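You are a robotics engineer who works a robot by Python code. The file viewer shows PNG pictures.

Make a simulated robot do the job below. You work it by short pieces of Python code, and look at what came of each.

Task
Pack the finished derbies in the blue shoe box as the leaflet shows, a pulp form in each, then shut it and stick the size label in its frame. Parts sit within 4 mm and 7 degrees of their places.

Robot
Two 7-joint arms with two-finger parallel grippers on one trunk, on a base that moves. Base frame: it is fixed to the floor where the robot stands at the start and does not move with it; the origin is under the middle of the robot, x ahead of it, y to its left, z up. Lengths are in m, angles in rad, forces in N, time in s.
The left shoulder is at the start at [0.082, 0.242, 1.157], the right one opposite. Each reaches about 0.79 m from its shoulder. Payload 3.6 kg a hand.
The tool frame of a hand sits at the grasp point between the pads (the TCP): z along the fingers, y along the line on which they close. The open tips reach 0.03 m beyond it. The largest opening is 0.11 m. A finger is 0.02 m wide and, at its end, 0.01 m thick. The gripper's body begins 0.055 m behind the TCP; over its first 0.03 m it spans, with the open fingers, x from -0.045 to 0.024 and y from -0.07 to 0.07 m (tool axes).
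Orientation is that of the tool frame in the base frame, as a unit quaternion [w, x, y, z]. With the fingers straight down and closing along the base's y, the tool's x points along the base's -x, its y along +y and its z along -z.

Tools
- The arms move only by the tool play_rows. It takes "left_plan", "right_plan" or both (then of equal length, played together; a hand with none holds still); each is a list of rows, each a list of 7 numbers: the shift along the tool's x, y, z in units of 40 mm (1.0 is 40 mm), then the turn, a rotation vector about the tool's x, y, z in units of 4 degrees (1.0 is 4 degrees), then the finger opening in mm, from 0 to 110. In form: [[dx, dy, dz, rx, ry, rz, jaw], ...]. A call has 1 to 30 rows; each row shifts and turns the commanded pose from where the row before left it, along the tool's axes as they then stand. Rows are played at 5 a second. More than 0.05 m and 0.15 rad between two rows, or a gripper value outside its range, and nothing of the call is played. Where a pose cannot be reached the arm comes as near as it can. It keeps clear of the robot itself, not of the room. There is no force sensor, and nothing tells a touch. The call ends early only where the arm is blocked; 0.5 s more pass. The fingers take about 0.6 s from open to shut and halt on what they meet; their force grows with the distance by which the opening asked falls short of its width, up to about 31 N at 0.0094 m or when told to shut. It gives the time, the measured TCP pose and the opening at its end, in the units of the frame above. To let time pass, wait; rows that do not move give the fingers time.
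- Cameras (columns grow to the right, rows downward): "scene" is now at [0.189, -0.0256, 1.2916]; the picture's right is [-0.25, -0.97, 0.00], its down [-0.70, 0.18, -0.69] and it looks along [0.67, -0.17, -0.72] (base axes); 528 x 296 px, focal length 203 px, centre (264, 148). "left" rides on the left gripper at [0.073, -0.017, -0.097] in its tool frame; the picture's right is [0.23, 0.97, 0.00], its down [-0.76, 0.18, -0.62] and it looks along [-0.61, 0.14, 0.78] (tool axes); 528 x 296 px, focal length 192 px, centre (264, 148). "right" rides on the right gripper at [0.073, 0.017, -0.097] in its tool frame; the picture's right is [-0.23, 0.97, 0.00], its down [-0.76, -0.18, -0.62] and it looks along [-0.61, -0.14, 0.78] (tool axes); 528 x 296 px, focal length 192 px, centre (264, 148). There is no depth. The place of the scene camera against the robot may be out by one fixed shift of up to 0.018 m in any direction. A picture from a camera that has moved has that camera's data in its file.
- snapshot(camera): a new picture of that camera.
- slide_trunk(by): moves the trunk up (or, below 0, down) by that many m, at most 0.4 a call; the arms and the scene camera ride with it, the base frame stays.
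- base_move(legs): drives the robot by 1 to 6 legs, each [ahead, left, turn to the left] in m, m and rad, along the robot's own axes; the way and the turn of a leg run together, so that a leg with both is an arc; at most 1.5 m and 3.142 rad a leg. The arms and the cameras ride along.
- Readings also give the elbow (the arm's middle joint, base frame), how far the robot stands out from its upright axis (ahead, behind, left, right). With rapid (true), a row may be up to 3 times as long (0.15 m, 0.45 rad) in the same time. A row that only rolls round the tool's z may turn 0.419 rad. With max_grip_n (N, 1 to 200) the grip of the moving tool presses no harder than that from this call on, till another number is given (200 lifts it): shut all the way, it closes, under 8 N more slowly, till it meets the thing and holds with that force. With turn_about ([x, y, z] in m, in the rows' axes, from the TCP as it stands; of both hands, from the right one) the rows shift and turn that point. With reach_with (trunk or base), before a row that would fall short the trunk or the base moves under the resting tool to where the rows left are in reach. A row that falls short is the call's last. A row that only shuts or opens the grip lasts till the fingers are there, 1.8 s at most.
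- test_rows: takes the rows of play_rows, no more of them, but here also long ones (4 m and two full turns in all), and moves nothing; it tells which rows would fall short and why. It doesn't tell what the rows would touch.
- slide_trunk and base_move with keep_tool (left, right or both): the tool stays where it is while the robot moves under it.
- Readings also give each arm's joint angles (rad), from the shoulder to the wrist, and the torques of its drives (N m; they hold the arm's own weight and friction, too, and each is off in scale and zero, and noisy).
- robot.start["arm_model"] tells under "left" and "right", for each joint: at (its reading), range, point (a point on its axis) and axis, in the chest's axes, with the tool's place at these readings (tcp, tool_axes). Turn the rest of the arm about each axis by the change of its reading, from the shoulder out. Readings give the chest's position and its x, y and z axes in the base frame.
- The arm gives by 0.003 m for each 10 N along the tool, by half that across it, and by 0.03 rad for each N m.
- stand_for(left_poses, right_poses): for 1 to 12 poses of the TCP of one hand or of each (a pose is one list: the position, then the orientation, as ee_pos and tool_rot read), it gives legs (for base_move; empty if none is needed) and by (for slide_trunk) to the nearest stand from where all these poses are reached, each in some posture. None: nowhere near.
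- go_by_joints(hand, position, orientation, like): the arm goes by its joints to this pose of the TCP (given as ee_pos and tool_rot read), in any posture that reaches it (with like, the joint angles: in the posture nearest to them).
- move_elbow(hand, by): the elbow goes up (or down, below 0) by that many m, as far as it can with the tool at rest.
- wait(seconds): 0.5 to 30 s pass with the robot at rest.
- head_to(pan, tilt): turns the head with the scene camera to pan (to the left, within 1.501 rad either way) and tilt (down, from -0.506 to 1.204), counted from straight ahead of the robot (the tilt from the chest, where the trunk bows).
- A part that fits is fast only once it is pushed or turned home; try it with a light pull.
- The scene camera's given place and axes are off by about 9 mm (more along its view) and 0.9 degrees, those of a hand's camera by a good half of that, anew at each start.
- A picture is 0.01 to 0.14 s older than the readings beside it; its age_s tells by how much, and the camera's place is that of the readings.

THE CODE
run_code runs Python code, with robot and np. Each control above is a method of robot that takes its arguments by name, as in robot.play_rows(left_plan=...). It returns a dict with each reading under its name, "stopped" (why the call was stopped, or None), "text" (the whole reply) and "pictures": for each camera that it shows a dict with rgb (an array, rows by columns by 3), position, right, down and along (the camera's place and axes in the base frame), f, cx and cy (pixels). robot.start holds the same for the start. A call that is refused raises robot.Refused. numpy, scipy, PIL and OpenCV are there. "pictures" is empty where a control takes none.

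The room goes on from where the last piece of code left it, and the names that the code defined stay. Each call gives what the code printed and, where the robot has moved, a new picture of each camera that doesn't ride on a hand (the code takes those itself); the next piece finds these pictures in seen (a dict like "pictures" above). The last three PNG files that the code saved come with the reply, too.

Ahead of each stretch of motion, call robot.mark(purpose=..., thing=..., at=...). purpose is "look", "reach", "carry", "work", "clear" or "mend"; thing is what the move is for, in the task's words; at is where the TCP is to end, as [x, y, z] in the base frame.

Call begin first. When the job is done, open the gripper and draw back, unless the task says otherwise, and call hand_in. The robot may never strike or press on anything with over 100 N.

Request:
begin()

```text
The code runs in /workdir/runs/start0.
t: 0.0
left_ee_pos: [0.4114, 0.018, 1.1806]
left_tool_rot: [0.0, 0.0, 1.0, 0.0]
left_opening: 0.1101
left_joint angles: [2.443, 0.255, -1.723, 1.642, 2.861, -1.909, 1.95]
left_joint torques: [13.01, 2.19, 5.37, -3.29, 0.08, 0.07, -0.02]
left_elbow: [0.3191, 0.294, 1.3503]
right_ee_pos: [0.2485, -0.5562, 1.1311]
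right_tool_rot: [-0.001, 0.0, 1.0, -0.001]
right_opening: 0.1101
right_joint angles: [2.026, 0.117, 1.201, 1.92, 0.396, 2.22, 0.222]
right_joint torques: [11.0, -2.36, -5.98, -1.79, -0.01, 0.04, 0.02]
right_elbow: [0.3709, -0.3021, 1.2514]
trunk travel left (down, up): [-0.273, 0.49]
robot x, y, heading: [-0.0011, 0.0021, 0.003]
stands out: [0.468, 0.27, 0.353, 0.627]
chest position: [0.0643, -0.0007, 1.1603]
chest axes: [[0.9849, 0.0, -0.1729], [0.0, 1.0, 0.0002], [0.1729, -0.0001, 0.9849]]
head pan, tilt: [-0.253, 0.808]
at 0 s; pictures: scene
```

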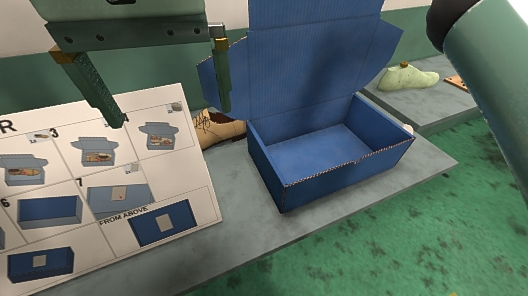

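```python
import json, os
from PIL import Image
print(robot.start.keys())
for k,v in robot.start.items():
    if k not in ('pictures',):
        print(k, v)
def save(p,name,scale=2):
    im=Image.fromarray(p['rgb'])
    im=im.resize((im.width*scale,im.height*scale),Image.LANCZOS)
    im.save(name)
for c in ['scene','left','right']:
    r=robot.snapshot(camera=c)
    p=r['pictures'][c]
    print({k:v for k,v in p.items() if k!='rgb'})
    save(p,c+'.png',3)
```

```text
dict_keys(['stopped', 'text', 't', 'left_ee_pos', 'left_tool_rot', 'left_opening', 'left_joint angles', 'left_joint torques', 'left_elbow', 'right_ee_pos', 'right_tool_rot', 'right_opening', 'right_joint angles', 'right_joint torques', 'right_elbow', 'trunk travel left (down, up)', 'robot x, y, heading', 'stands out', 'chest position', 'chest axes', 'head pan, tilt', 'pictures', 'arm_model'])
stopped None
text t: 0.0
left_ee_pos: [0.4114, 0.018, 1.1806]
left_tool_rot: [0.0, 0.0, 1.0, 0.0]
left_opening: 0.1101
left_joint angles: [2.443, 0.255, -1.723, 1.642, 2.861, -1.909, 1.95]
left_joint torques: [13.01, 2.19, 5.37, -3.29, 0.08, 0.07, -0.02]
left_elbow: [0.3191, 0.294, 1.3503]
right_ee_pos: [0.2485, -0.5562, 1.1311]
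right_tool_rot: [-0.001, 0.0, 1.0, -0.001]
right_opening: 0.1101
right_joint angles: [2.026, 0.117, 1.201, 1.92, 0.396, 2.22, 0.222]
right_joint torques: [11.0, -2.36, -5.98, -1.79, -0.01, 0.04, 0.02]
right_elbow: [0.3709, -0.3021, 1.2514]
trunk travel left (down, up): [-0.273, 0.49]
robot x, y, heading: [-0.0011, 0.0021, 0.003]
stands out: [0.468, 0.27, 0.353, 0.627]
chest position: [0.0643, -0.0007, 1.1603]
chest axes: [[0.9849, 0.0, -0.1729], [0.0, 1.0, 0.0002], [0.1729, -0.0001, 0.9849]]
head pan, tilt: [-0.253, 0.808]
t 0.0
left_ee_pos [0.4114, 0.018, 1.1806]
left_tool_rot [0.0, 0.0, 1.0, 0.0]
left_opening 0.1101
left_joint angles [2.443, 0.255, -1.723, 1.642, 2.861, -1.909, 1.95]
left_joint torques [13.01, 2.19, 5.37, -3.29, 0.08, 0.07, -0.02]
left_elbow [0.3191, 0.294, 1.3503]
right_ee_pos [0.2485, -0.5562, 1.1311]
right_tool_rot [-0.001, 0.0, 1.0, -0.001]
right_opening 0.1101
right_joint angles [2.026, 0.117, 1.201, 1.92, 0.396, 2.22, 0.222]
right_joint torques [11.0, -2.36, -5.98, -1.79, -0.01, 0.04, 0.02]
right_elbow [0.3709, -0.3021, 1.2514]
trunk travel left (down, up) [-0.273, 0.49]
robot x, y, heading [-0.0011, 0.0021, 0.003]
stands out [0.468, 0.27, 0.353, 0.627]
chest position [0.0643, -0.0007, 1.1603]
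chest axes [[0.9849, 0.0, -0.1729], [0.0, 1.0, 0.0002], [0.1729, -0.0001, 0.9849]]
head pan, tilt [-0.253, 0.808]
arm_model {'left': {'at': [2.44311, 0.25552, -1.72334, 1.64305, 2.8599, -1.91026, 1.94988], 'range': [[-1.15192, 2.96706], [-0.40143, 2.56563], [-2.56563, 2.56563], [0.03491, 2.51327], [-2.86234, 2.86234], [-2.86234, 2.86234], [-3.00197, 3.00197]], 'point': [[0.0194, 0.1739, 0.0002], [0.0194, 0.2419, 0.0001], [0.0776, 0.2656, 0.0695], [0.2214, 0.2929, 0.2341], [0.2614, 0.2087, 0.2596], [0.3067, 0.0183, 0.2675], [0.3162, 0.0183, 0.2133]], 'axis': [[0.0, -1.0, 0.0001], [-0.7661, 0.0001, 0.6427], [-0.6218, -0.2529, -0.7412], [0.7326, 0.1468, -0.6647], [-0.2313, 0.9721, -0.0402], [-0.8791, 0.32, 0.3532], [-0.1732, 0.0, 0.9849]], 'slides': [False, False, False, False, False, False, False], 'tcp': [0.3396, 0.0183, 0.0803], 'tool_axes': [[-0.9849, -0.0006, -0.1732], [-0.0006, 1.0, -0.0002], [0.1732, 0.0, -0.9849]]}, 'right': {'at': [2.02685, 0.11746, 1.20044, 1.92039, 0.39567, 2.21971, 0.22201], 'range': [[-1.15192, 2.96706], [-0.40143, 2.56563], [-2.56563, 2.56563], [0.03491, 2.51327], [-2.86234, 2.86234], [-2.86234, 2.86234], [-3.00197, 3.00197]], 'point': [[0.0193, -0.1735, 0.0002], [0.0193, -0.2415, 0.0002], [0.1028, -0.2525, 0.0412], [0.2899, -0.3051, 0.1449], [0.2613, -0.394, 0.1698], [0.1542, -0.5565, 0.1914], [0.1637, -0.5565, 0.1372]], 'axis': [[0.0, -1.0, 0.0001], [0.4409, -0.0001, -0.8976], [0.8914, -0.1171, 0.4379], [0.373, -0.3595, -0.8554], [-0.5473, -0.8297, 0.1101], [0.2743, -0.8448, -0.4595], [0.173, -0.0002, -0.9849]], 'slides': [False, False, False, False, False, False, False], 'tcp': [0.187, -0.5565, 0.0042], 'tool_axes': [[-0.9849, 0.0, -0.1729], [0.0, 1.0, -0.0002], [0.173, -0.0002, -0.9849]]}}
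{'position': array([ 0.189 , -0.0256,  1.2916]), 'right': array([-0.2512, -0.9679,  0.    ]), 'down': array([-0.7005,  0.1818, -0.6902]), 'along': array([ 0.668 , -0.1733, -0.7237]), 'f': 203.4, 'cx': 264.0, 'cy': 148.0, 'age_s': 0.052}
{'position': array([ 3.3920e-01, -2.0000e-04,  1.2775e+00]), 'right': array([-0.2285,  0.9735,  0.0011]), 'down': array([0.7618, 0.1781, 0.6228]), 'along': array([ 0.6062,  0.1432, -0.7824]), 'f': 191.8, 'cx': 264.0, 'cy': 148.0, 'age_s': 0.039}
{'position': array([ 0.175 , -0.5398,  1.2278]), 'right': array([ 2.273e-01,  9.739e-01, -1.000e-04]), 'down': array([ 0.7626, -0.1779,  0.6219]), 'along': array([ 0.6056, -0.1415, -0.7831]), 'f': 191.8, 'cx': 264.0, 'cy': 148.0, 'age_s': 0.055}
at 0 s; pictures: scene.png, left.png, right.png
```

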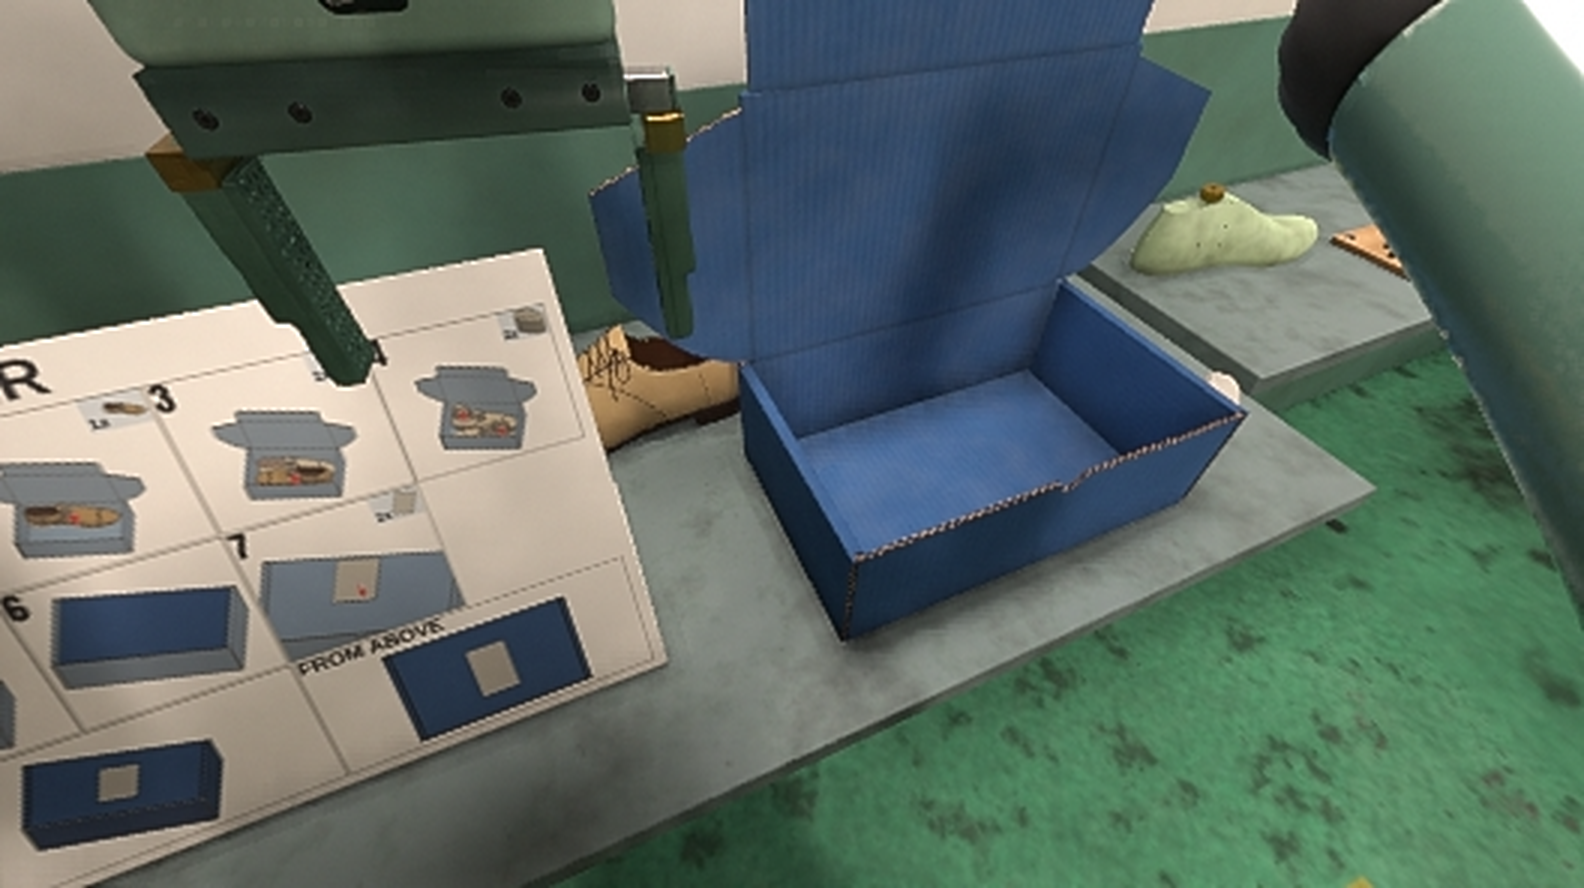

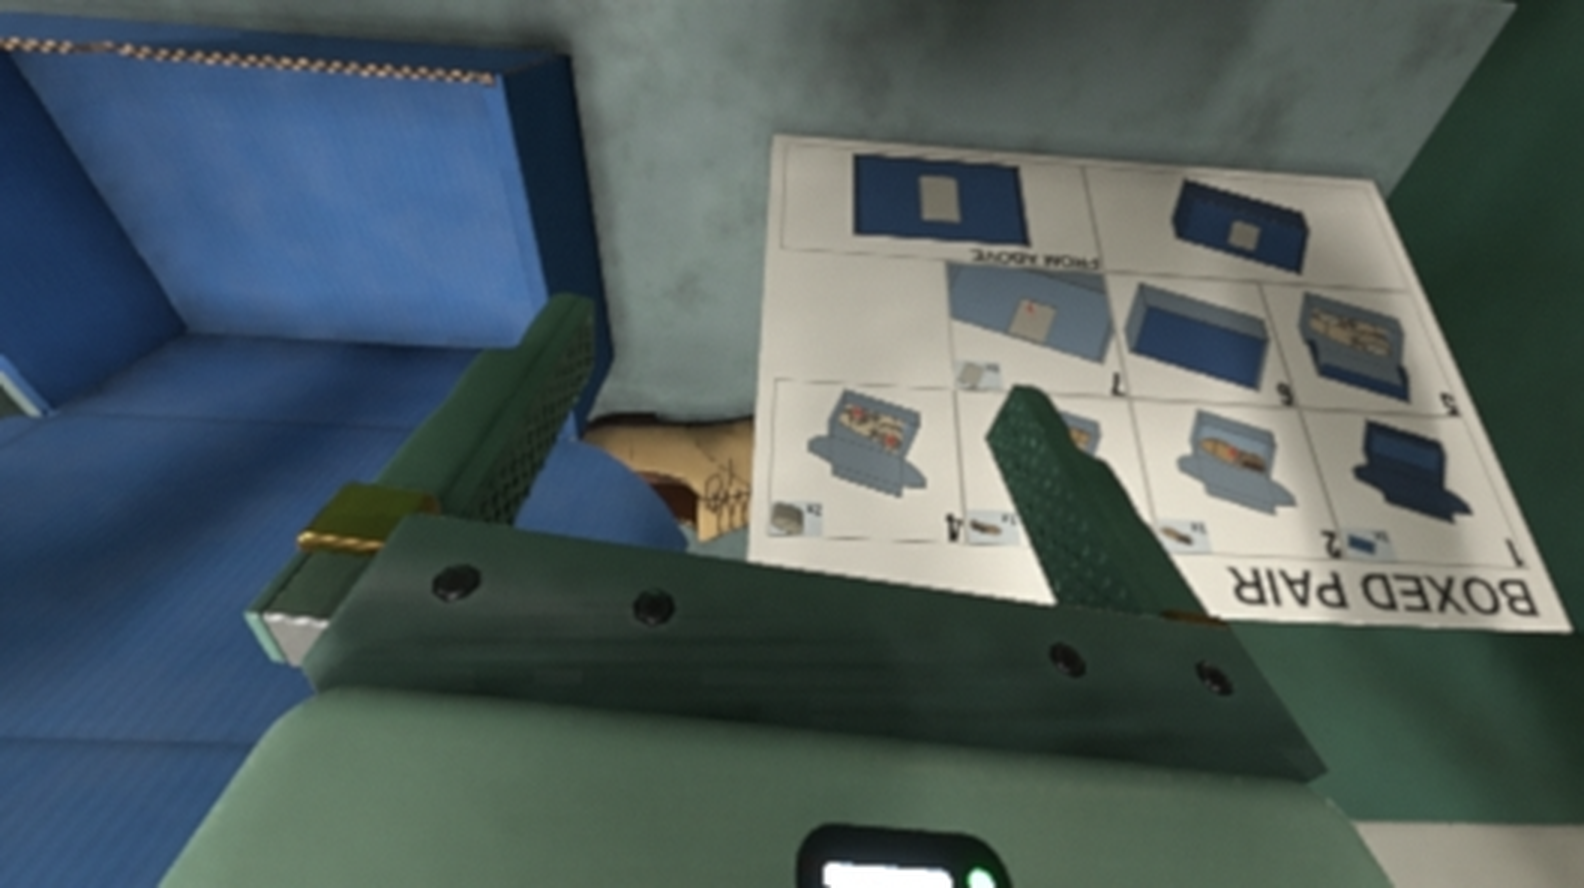

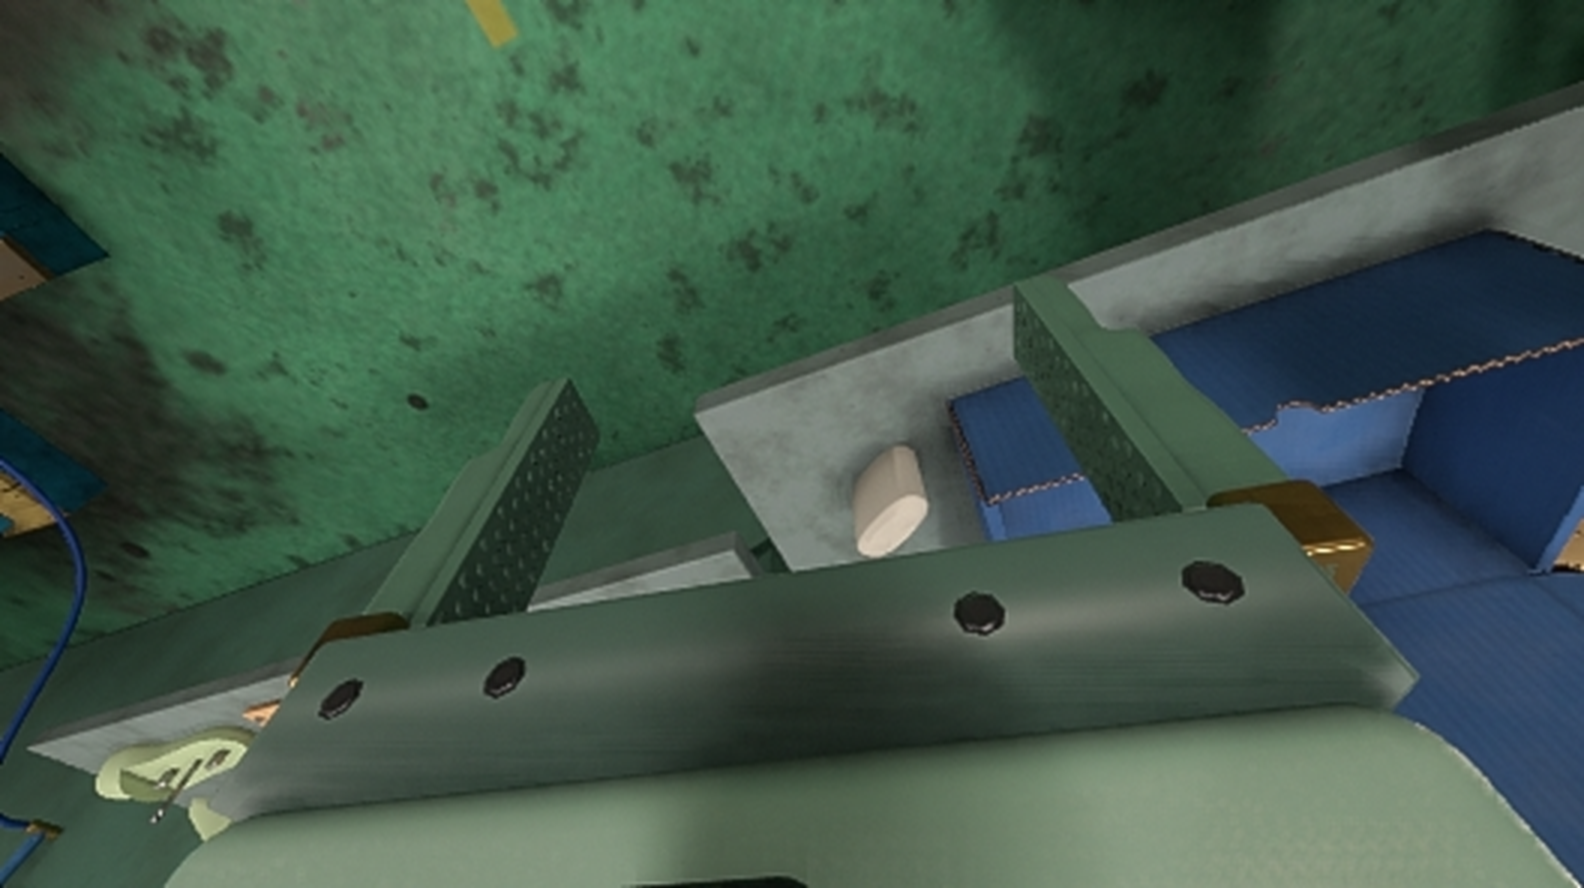

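```python
P={}
for c in ['scene','left','right']:
    P['s0_'+c]=robot.snapshot(camera=c)['pictures'][c]
robot.mark(purpose='look',thing='leaflet',at=[0.4114,0.018,1.1806])
r=robot.head_to(pan=0.55,tilt=0.65)
print(r['text'])
p=robot.snapshot(camera='scene')['pictures']['scene']; P['s1']=p
save(p,'scene.png',3)
```

```text
t: 1.5
left_ee_pos: [0.4112, 0.0181, 1.1801]
left_tool_rot: [0.0, 0.0, 1.0, 0.0]
left_opening: 0.1101
left_joint angles: [2.442, 0.257, -1.723, 1.644, 2.859, -1.909, 1.95]
left_joint torques: [12.85, 1.94, 5.53, -3.35, 0.1, 0.03, 0.01]
left_elbow: [0.3191, 0.294, 1.3503]
right_ee_pos: [0.2488, -0.5564, 1.1313]
right_tool_rot: [-0.001, 0.0, 1.0, -0.001]
right_opening: 0.1101
right_joint angles: [2.026, 0.117, 1.201, 1.918, 0.394, 2.22, 0.223]
right_joint torques: [10.93, -2.85, -6.04, -1.82, -0.03, 0.06, 0.02]
right_elbow: [0.3709, -0.3021, 1.2514]
trunk travel left (down, up): [-0.273, 0.49]
robot x, y, heading: [-0.0011, 0.0021, 0.003]
stands out: [0.468, 0.27, 0.353, 0.627]
chest position: [0.0643, -0.0007, 1.1603]
chest axes: [[0.9849, 0.0, -0.173], [0.0, 1.0, 0.0001], [0.173, -0.0001, 0.9849]]
head pan, tilt: [0.548, 0.651]
at 2 s; pictures: scene, scene.png
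```

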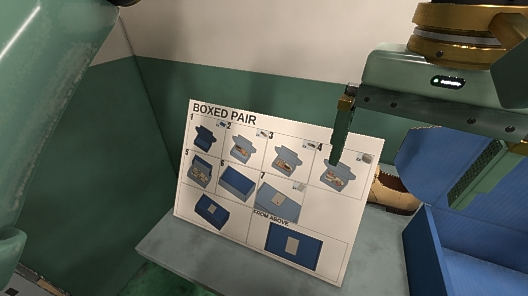

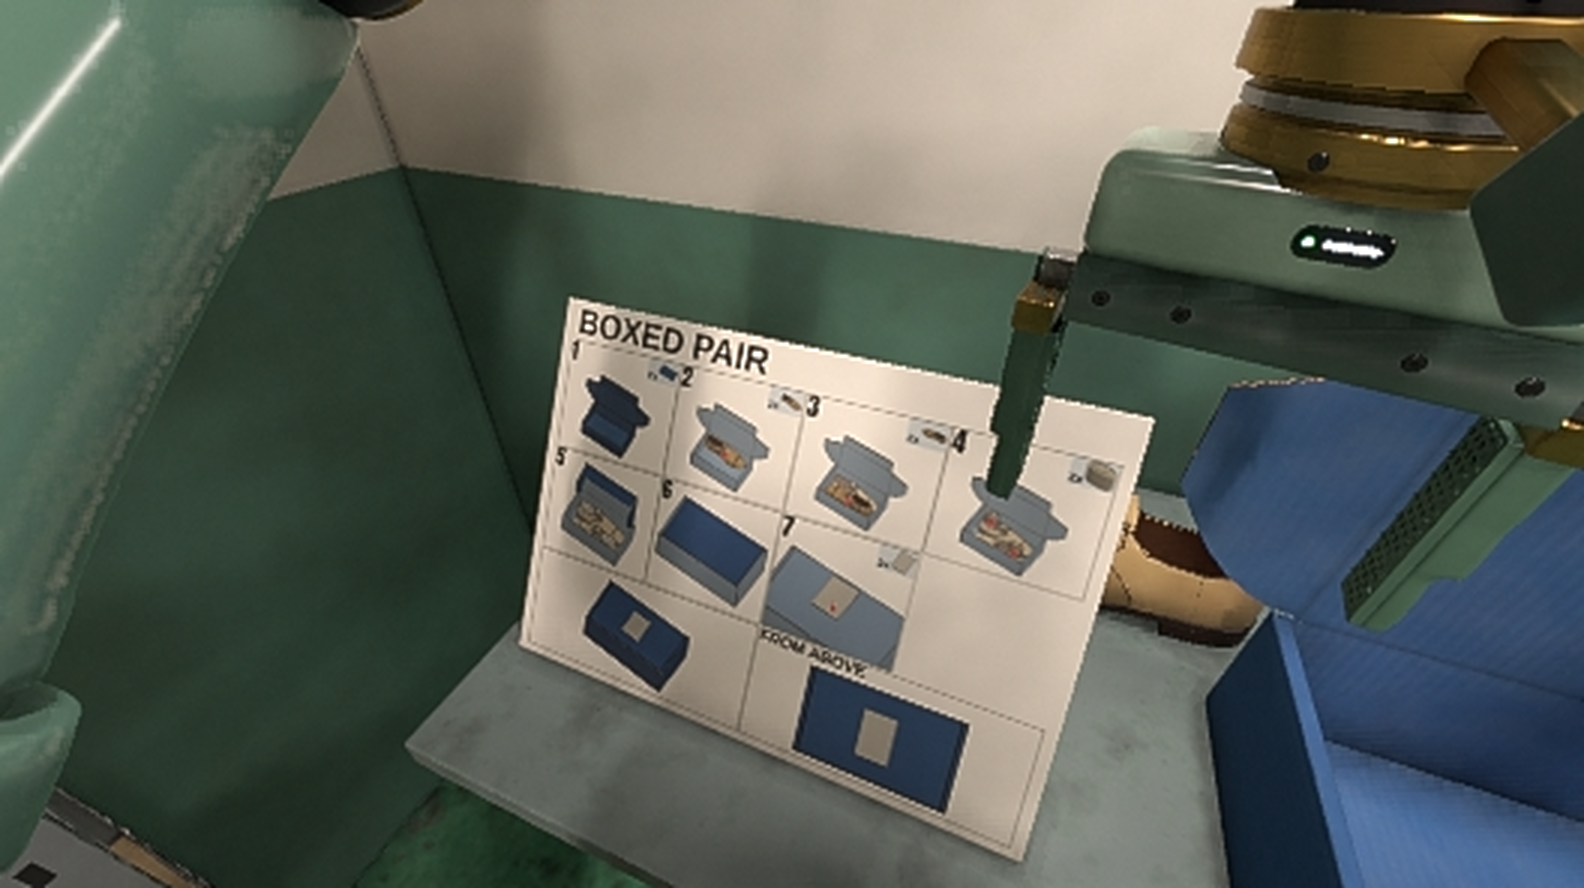

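```python
import cv2
from scipy.spatial.transform import Rotation as Rot
def avg(cam,n=6):
    ps=[robot.snapshot(camera=cam)['pictures'][cam] for i in range(n)]
    p=dict(ps[-1]); p['rgb']=np.mean([q['rgb'].astype(float) for q in ps],0).round().astype(np.uint8); return p
def crop(p,box,name,scale=6,grid=False):
    x0,y0,x1,y1=box
    im=Image.fromarray(p['rgb']).crop(box).resize(((x1-x0)*scale,(y1-y0)*scale),Image.BICUBIC)
    if grid:
        from PIL import ImageDraw
        d=ImageDraw.Draw(im)
        st=grid if isinstance(grid,int) and grid>1 else 10
        for x in range((x0+st-1)//st*st,x1,st):
            X=(x-x0)*scale
            d.line([(X,0),(X,8)],fill=(255,255,0)); d.text((X+2,8),str(x),fill=(255,255,0))
        for y in range((y0+st-1)//st*st,y1,st):
            Y=(y-y0)*scale
            d.line([(0,Y),(8,Y)],fill=(255,255,0)); d.text((10,Y-4),str(y),fill=(255,255,0))
    im.save(name)
def ray(p,u,v):
    d=np.array(p['along'])+np.array(p['right'])*(u-p['cx'])/p['f']+np.array(p['down'])*(v-p['cy'])/p['f']
    return np.array(p['position']),d/np.linalg.norm(d)
def onz(p,u,v,z):
    o,d=ray(p,u,v); return o+d*(z-o[2])/d[2]
def proj(p,X):
    X=np.array(X,float)-p['position']
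    z=X@p['along']; return np.stack([p['cx']+p['f']*(X@p['right'])/z,p['cy']+p['f']*(X@p['down'])/z],-1)
def tri(obs):
    A=np.zeros((3,3));b=np.zeros(3)
    for p,u,v in obs:
        o,d=ray(p,u,v);M=np.eye(3)-np.outer(d,d);A+=M;b+=M@o
    X=np.linalg.solve(A,b)
    return X,[np.round(proj(p,X)-[u,v],1) for p,u,v in obs]
np.set_printoptions(precision=4,suppress=True,linewidth=150)
p=avg('scene');P['s1']=p
crop(p,(170,95,390,295),'a.png',6)
crop(P['s0_scene'],(0,80,230,296),'b.png',6)
s0=P['s0_scene'];l0=P['s0_left'];r0=P['s0_right']
print('leaflet BR',tri([(s0,666/3,663/3),(l0,773/3,136/3),(p,1021/3,861/3)]))
print('leaflet TR',tri([(s0,541/3,249/3),(l0,748/3,560/3),(p,1154/3,419/3)]))
print('leaflet TL',tri([(l0,1571/3,631/3),(p,569/3,297/3)]))
print('leaflet BL',tri([(l0,1374/3,180/3),(p,519/3,646/3)]))
print('box FL bottom',tri([(s0,846/3,640/3),(l0,568/3,55/3),(r0,1492/3,229/3)]))
print('box FL top',tri([(s0,853/3,560/3),(l0,498/3,80/3)]))
print('box FR top',tri([(s0,1245/3,411/3),(r0,988/3,500/3)]))
print('box FR bot',tri([(s0,1186/3,496/3),(r0,950/3,402/3)]))
print('table FR',tri([(s0,1375/3,488/3),(r0,696/3,412/3)]))
print('table FL',tri([(l0,1515/3,5/3),(p,405/3,744/3)]))
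print('box BL top',tri([(s0,745/3,363/3),(p,1278/3,614/3),(l0,578/3,438/3)]))
print('box BR top',tri([(s0,1064/3,281/3),(l0,45/3,415/3)]))
```

```text
leaflet BR (array([0.4201, 0.0104, 0.8082]), [array([ 4.1, -0.2]), array([ 2.3, -2.4]), array([-1.5, -5. ])])
leaflet TR (array([0.5307, 0.0295, 1.1156]), [array([1.9, 1.6]), array([3. , 0.4]), array([ 1.6, -1.4])])
leaflet TL (array([0.5127, 0.4854, 1.0901]), [array([-1.3, -1.5]), array([-0.1, -0.9])])
leaflet BL (array([0.3496, 0.4702, 0.7943]), [array([-0.8, -0.8]), array([-0.2, -0.9])])
box FL bottom (array([ 0.3976, -0.124 ,  0.8444]), [array([ 0.2, -4. ]), array([ 2.4, -3.4]), array([-1.1, -1.1])])
box FL top (array([ 0.4082, -0.1317,  0.9294]), [array([ 2.3, -1.9]), array([ 4.4, -0.5])])
box FR top (array([ 0.4517, -0.4747,  0.9549]), [array([-0.1, -2.6]), array([-0.2, -3.3])])
box FR bot (array([ 0.4499, -0.4756,  0.8459]), [array([-0.4, -2.1]), array([-0.1, -2.5])])
table FR (array([ 0.4226, -0.6808,  0.8292]), [array([-0.6, -2.4]), array([-0.2, -2.9])])
table FL (array([0.2359, 0.4806, 0.7845]), [array([-0.7, -0.5]), array([-0.2, -0.6])])
box BL top (array([ 0.6318, -0.0992,  0.9301]), [array([1.4, 0.6]), array([-2.4, -4.6]), array([-0.8, -2.9])])
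box BR top (array([ 0.7127, -0.4874,  0.9182]), [array([ 1. , -1.8]), array([ 3.6, -1.7])])
at 2 s; pictures: a.png, b.png
```

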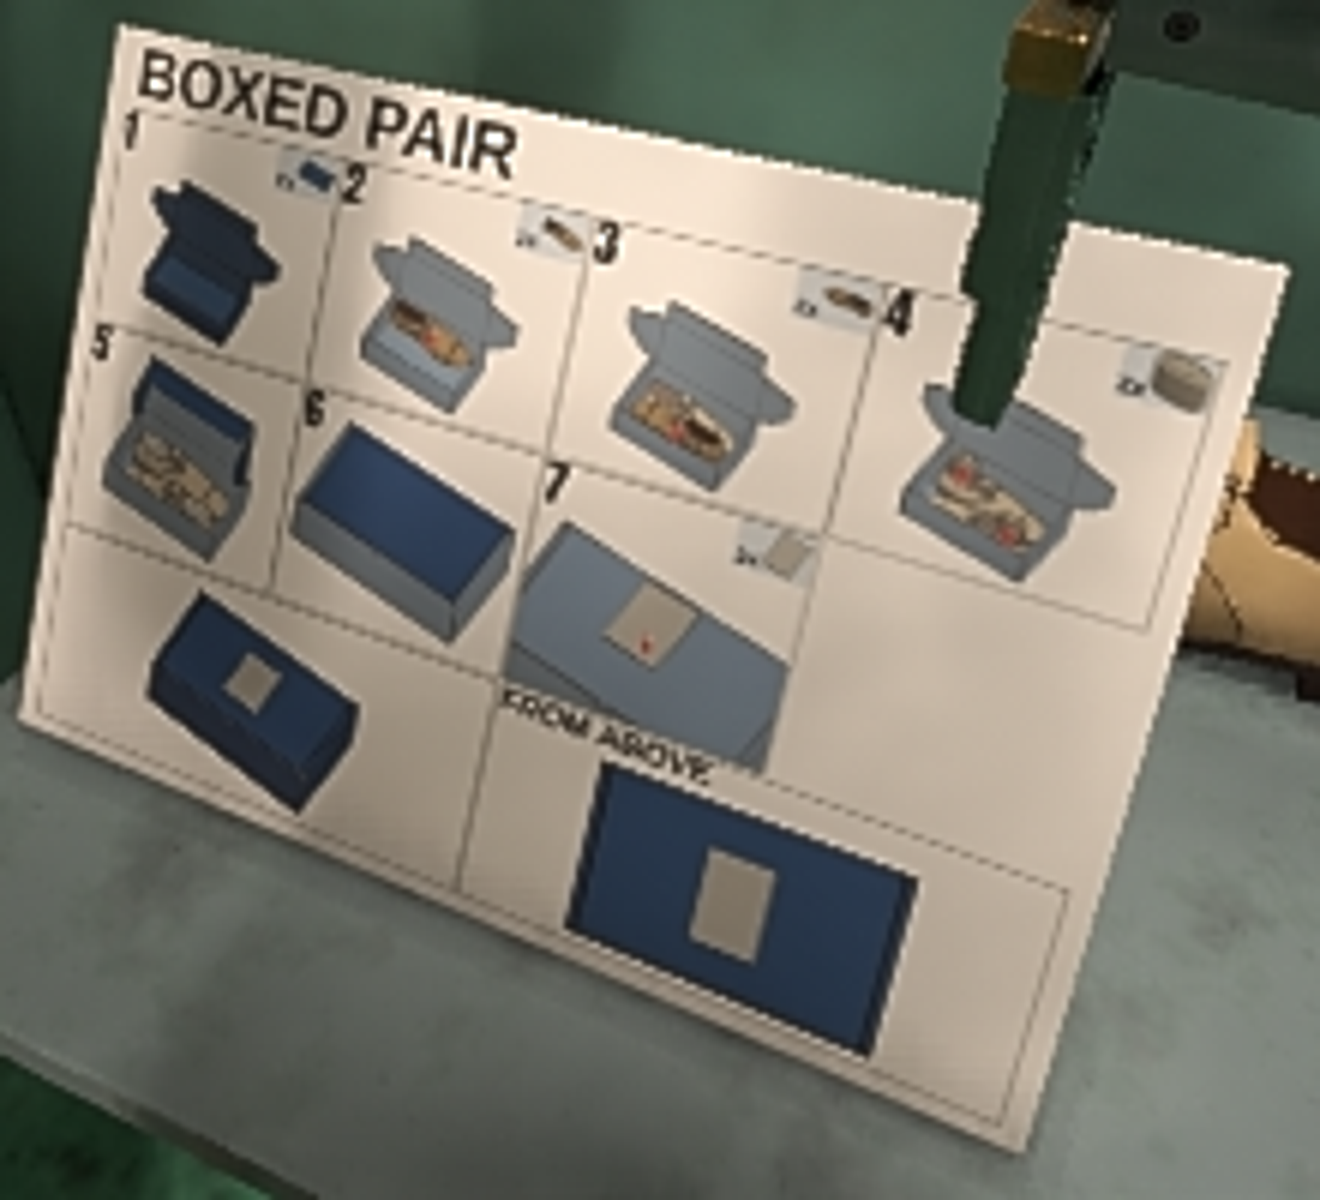

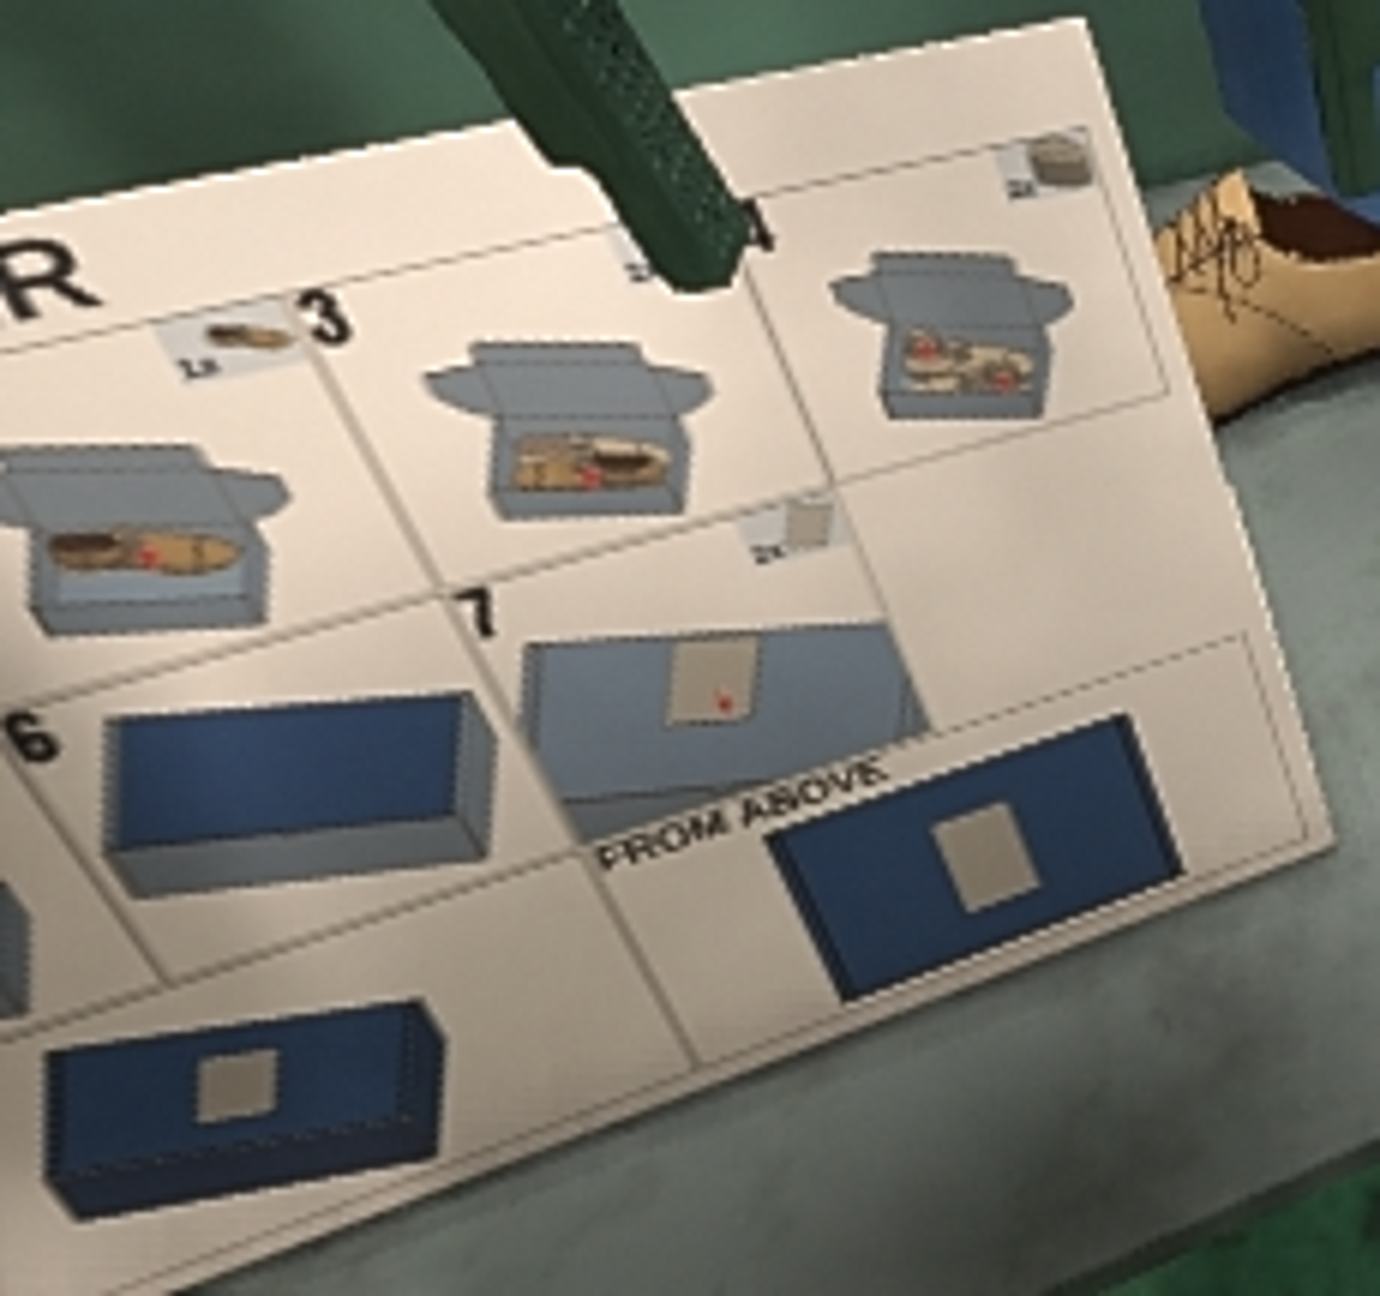

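```python
robot.mark(purpose='look',thing='derbies, pulp forms and size label',at=[0.411,0.018,1.48])
r=robot.slide_trunk(by=0.30)
print(r['text'])
for c in ['scene','left','right']:
    p=avg(c,3);P['s2_'+c]=p
    print({k:v for k,v in p.items() if k!='rgb'})
    save(p,c+'.png',3)
```

```text
t: 5.6
left_ee_pos: [0.4123, 0.0166, 1.4797]
left_tool_rot: [0.003, 0.0, 1.0, 0.0]
left_opening: 0.1101
left_joint angles: [2.253, 0.187, -1.817, 1.417, 2.855, -1.929, 1.777]
left_joint torques: [13.46, 2.49, 5.38, -3.26, 0.05, 0.17, -0.03]
left_elbow: [0.2704, 0.2726, 1.6473]
right_ee_pos: [0.2498, -0.5558, 1.4314]
right_tool_rot: [0.003, 0.0, 1.0, -0.001]
right_opening: 0.1101
right_joint angles: [1.784, 0.073, 1.204, 1.805, 0.403, 2.36, 0.302]
right_joint torques: [11.89, -1.23, -5.97, -0.79, 0.03, 0.08, -0.01]
right_elbow: [0.3243, -0.2891, 1.5295]
trunk travel left (down, up): [-0.573, 0.19]
robot x, y, heading: [-0.0011, 0.0021, 0.003]
stands out: [0.466, 0.27, 0.34, 0.627]
chest position: [0.0043, 0.0001, 1.4603]
chest axes: [[0.9999, 0.0, -0.0112], [0.0, 1.0, 0.0001], [0.0112, -0.0001, 0.9999]]
head pan, tilt: [0.548, 0.651]
{'position': array([0.1107, 0.0578, 1.611 ]), 'right': array([ 0.521 , -0.8536, -0.0004]), 'down': array([-0.5174, -0.3155, -0.7955]), 'along': array([ 0.6789,  0.4146, -0.606 ]), 'f': 203.4, 'cx': 264.0, 'cy': 148.0, 'age_s': 0.024}
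{'position': array([0.34  , 0.0015, 1.5761]), 'right': array([-0.2293,  0.9733, -0.0027]), 'down': array([0.7575, 0.1802, 0.6274]), 'along': array([ 0.6111,  0.1419, -0.7787]), 'f': 191.8, 'cx': 264.0, 'cy': 148.0, 'age_s': 0.044}
{'position': array([ 0.1745, -0.539 ,  1.5274]), 'right': array([ 0.2266,  0.974 , -0.0007]), 'down': array([ 0.7596, -0.1762,  0.626 ]), 'along': array([ 0.6096, -0.1423, -0.7798]), 'f': 191.8, 'cx': 264.0, 'cy': 148.0, 'age_s': 0.027}
at 6 s; pictures: scene, scene.png, left.png, right.png
```

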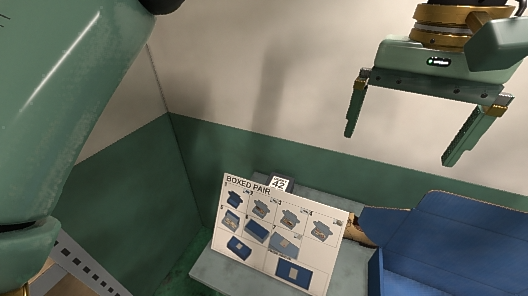

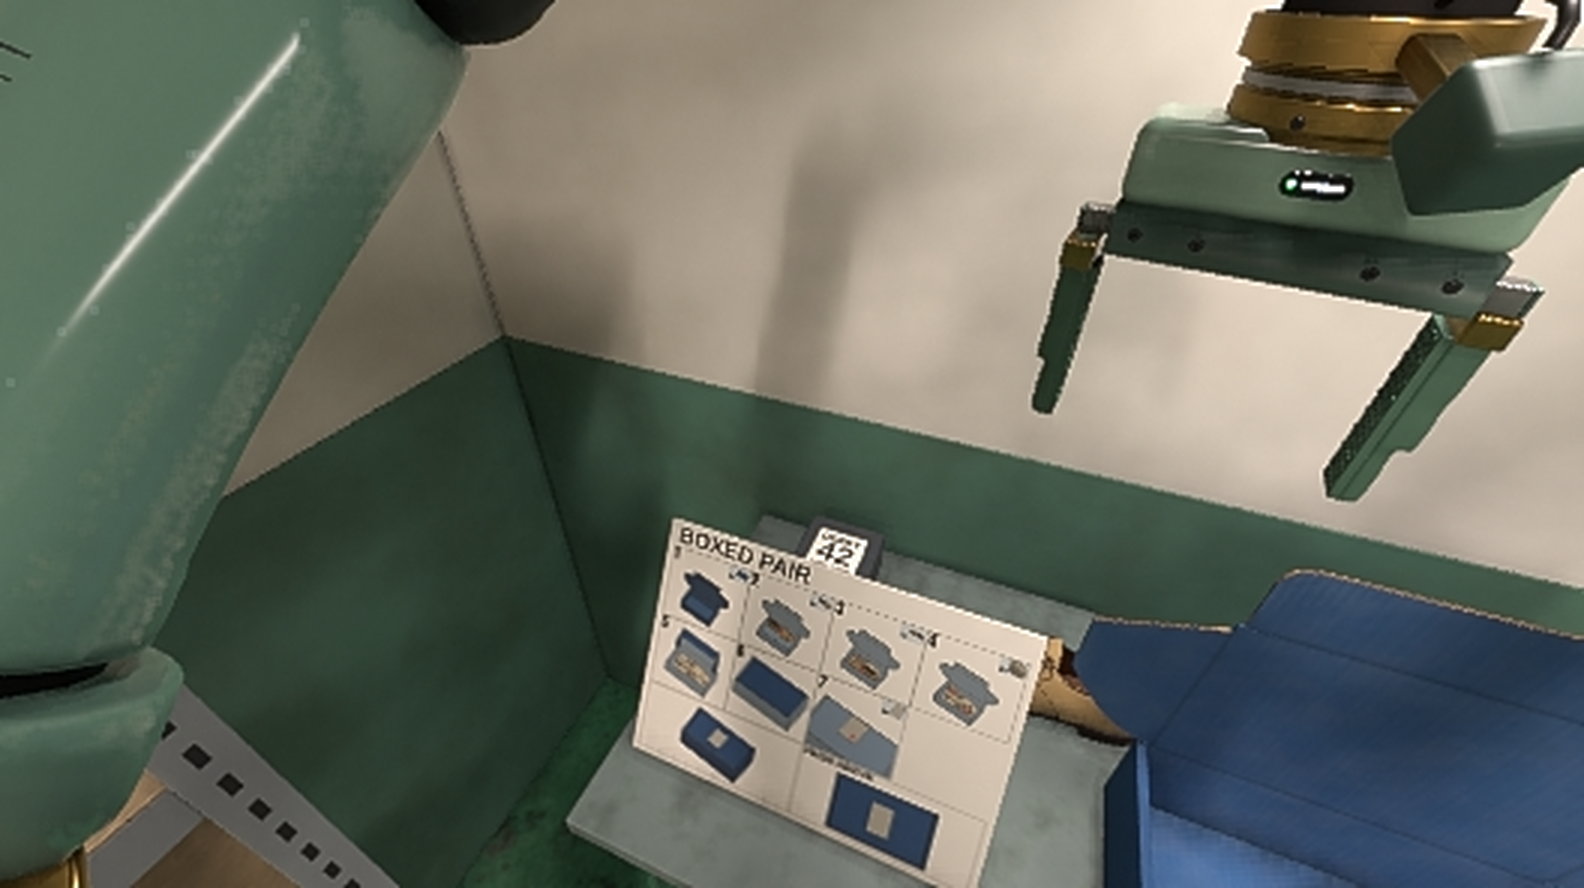

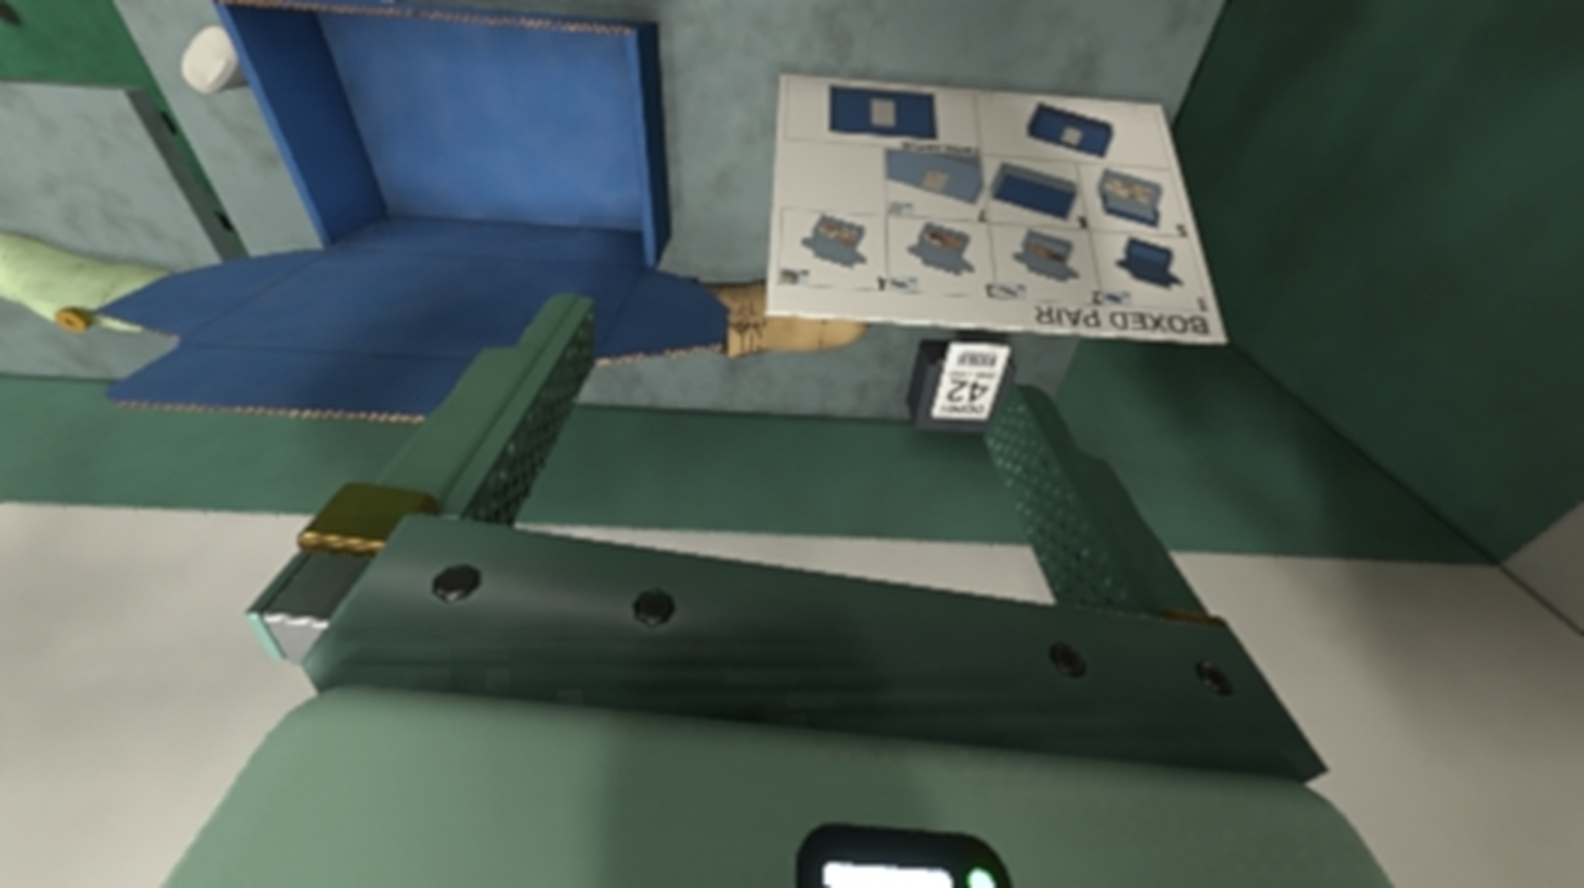

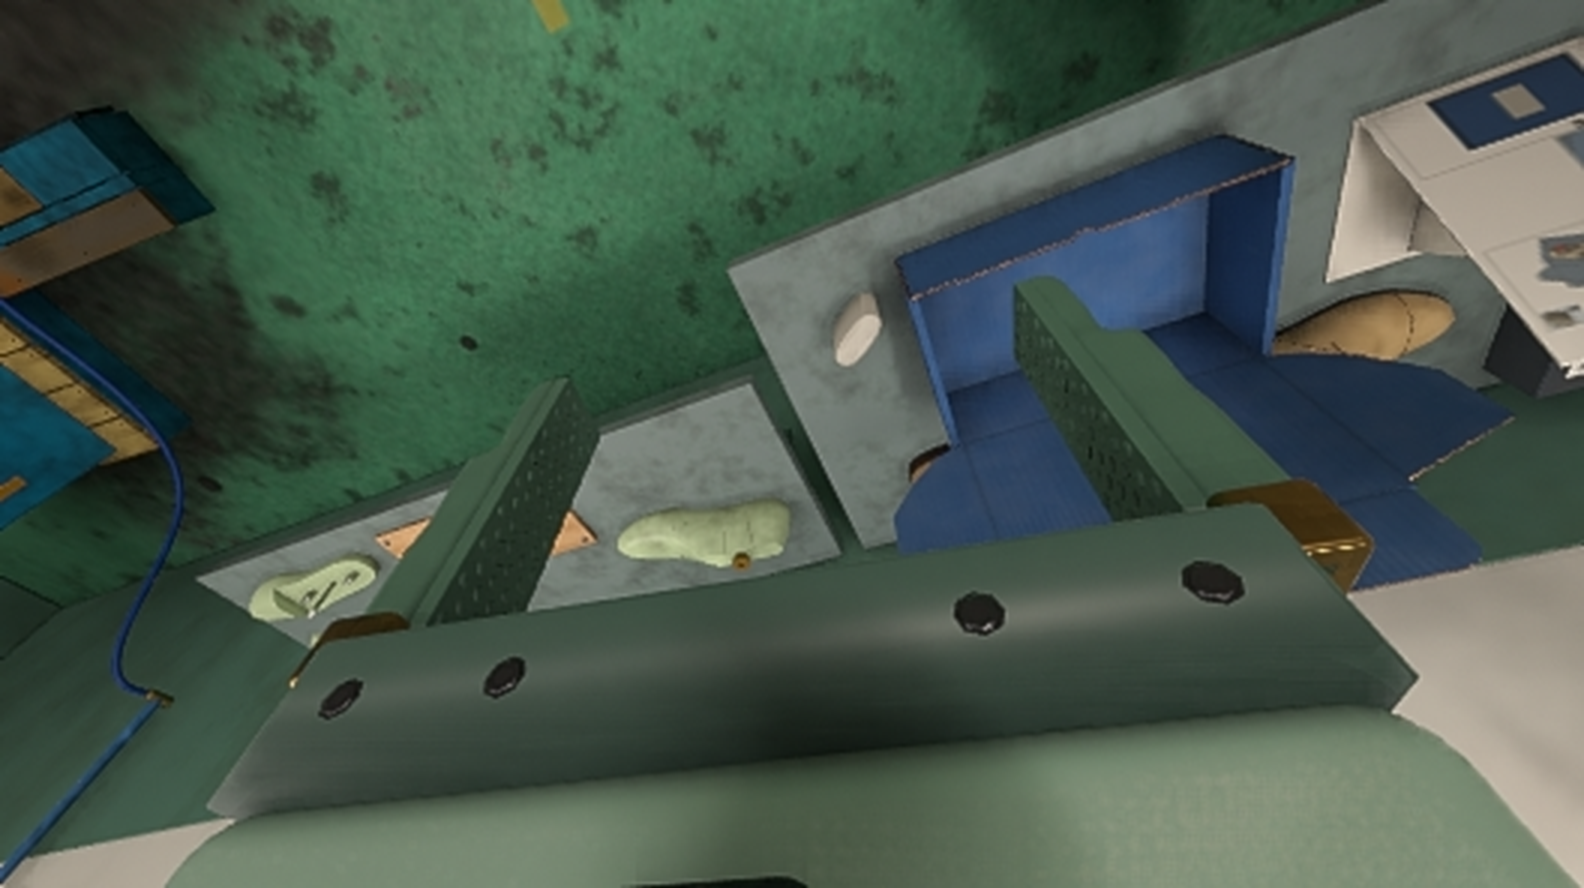

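```python
robot.mark(purpose='look',thing='blue shoe box',at=[0.412,0.017,1.48])
r=robot.head_to(pan=-0.35,tilt=0.9)
for c in ['scene']:
    p=avg(c,4);P['s3_'+c]=p
    print({k:v for k,v in p.items() if k!='rgb'})
    save(p,c+'.png',3)
```

```text
{'position': array([ 0.1046, -0.0326,  1.585 ]), 'right': array([-0.3424, -0.9396,  0.    ]), 'down': array([-0.7363,  0.2683, -0.6212]), 'along': array([ 0.5837, -0.2127, -0.7836]), 'f': 203.4, 'cx': 264.0, 'cy': 148.0, 'age_s': 0.029}
at 7 s; pictures: scene, scene.png
```

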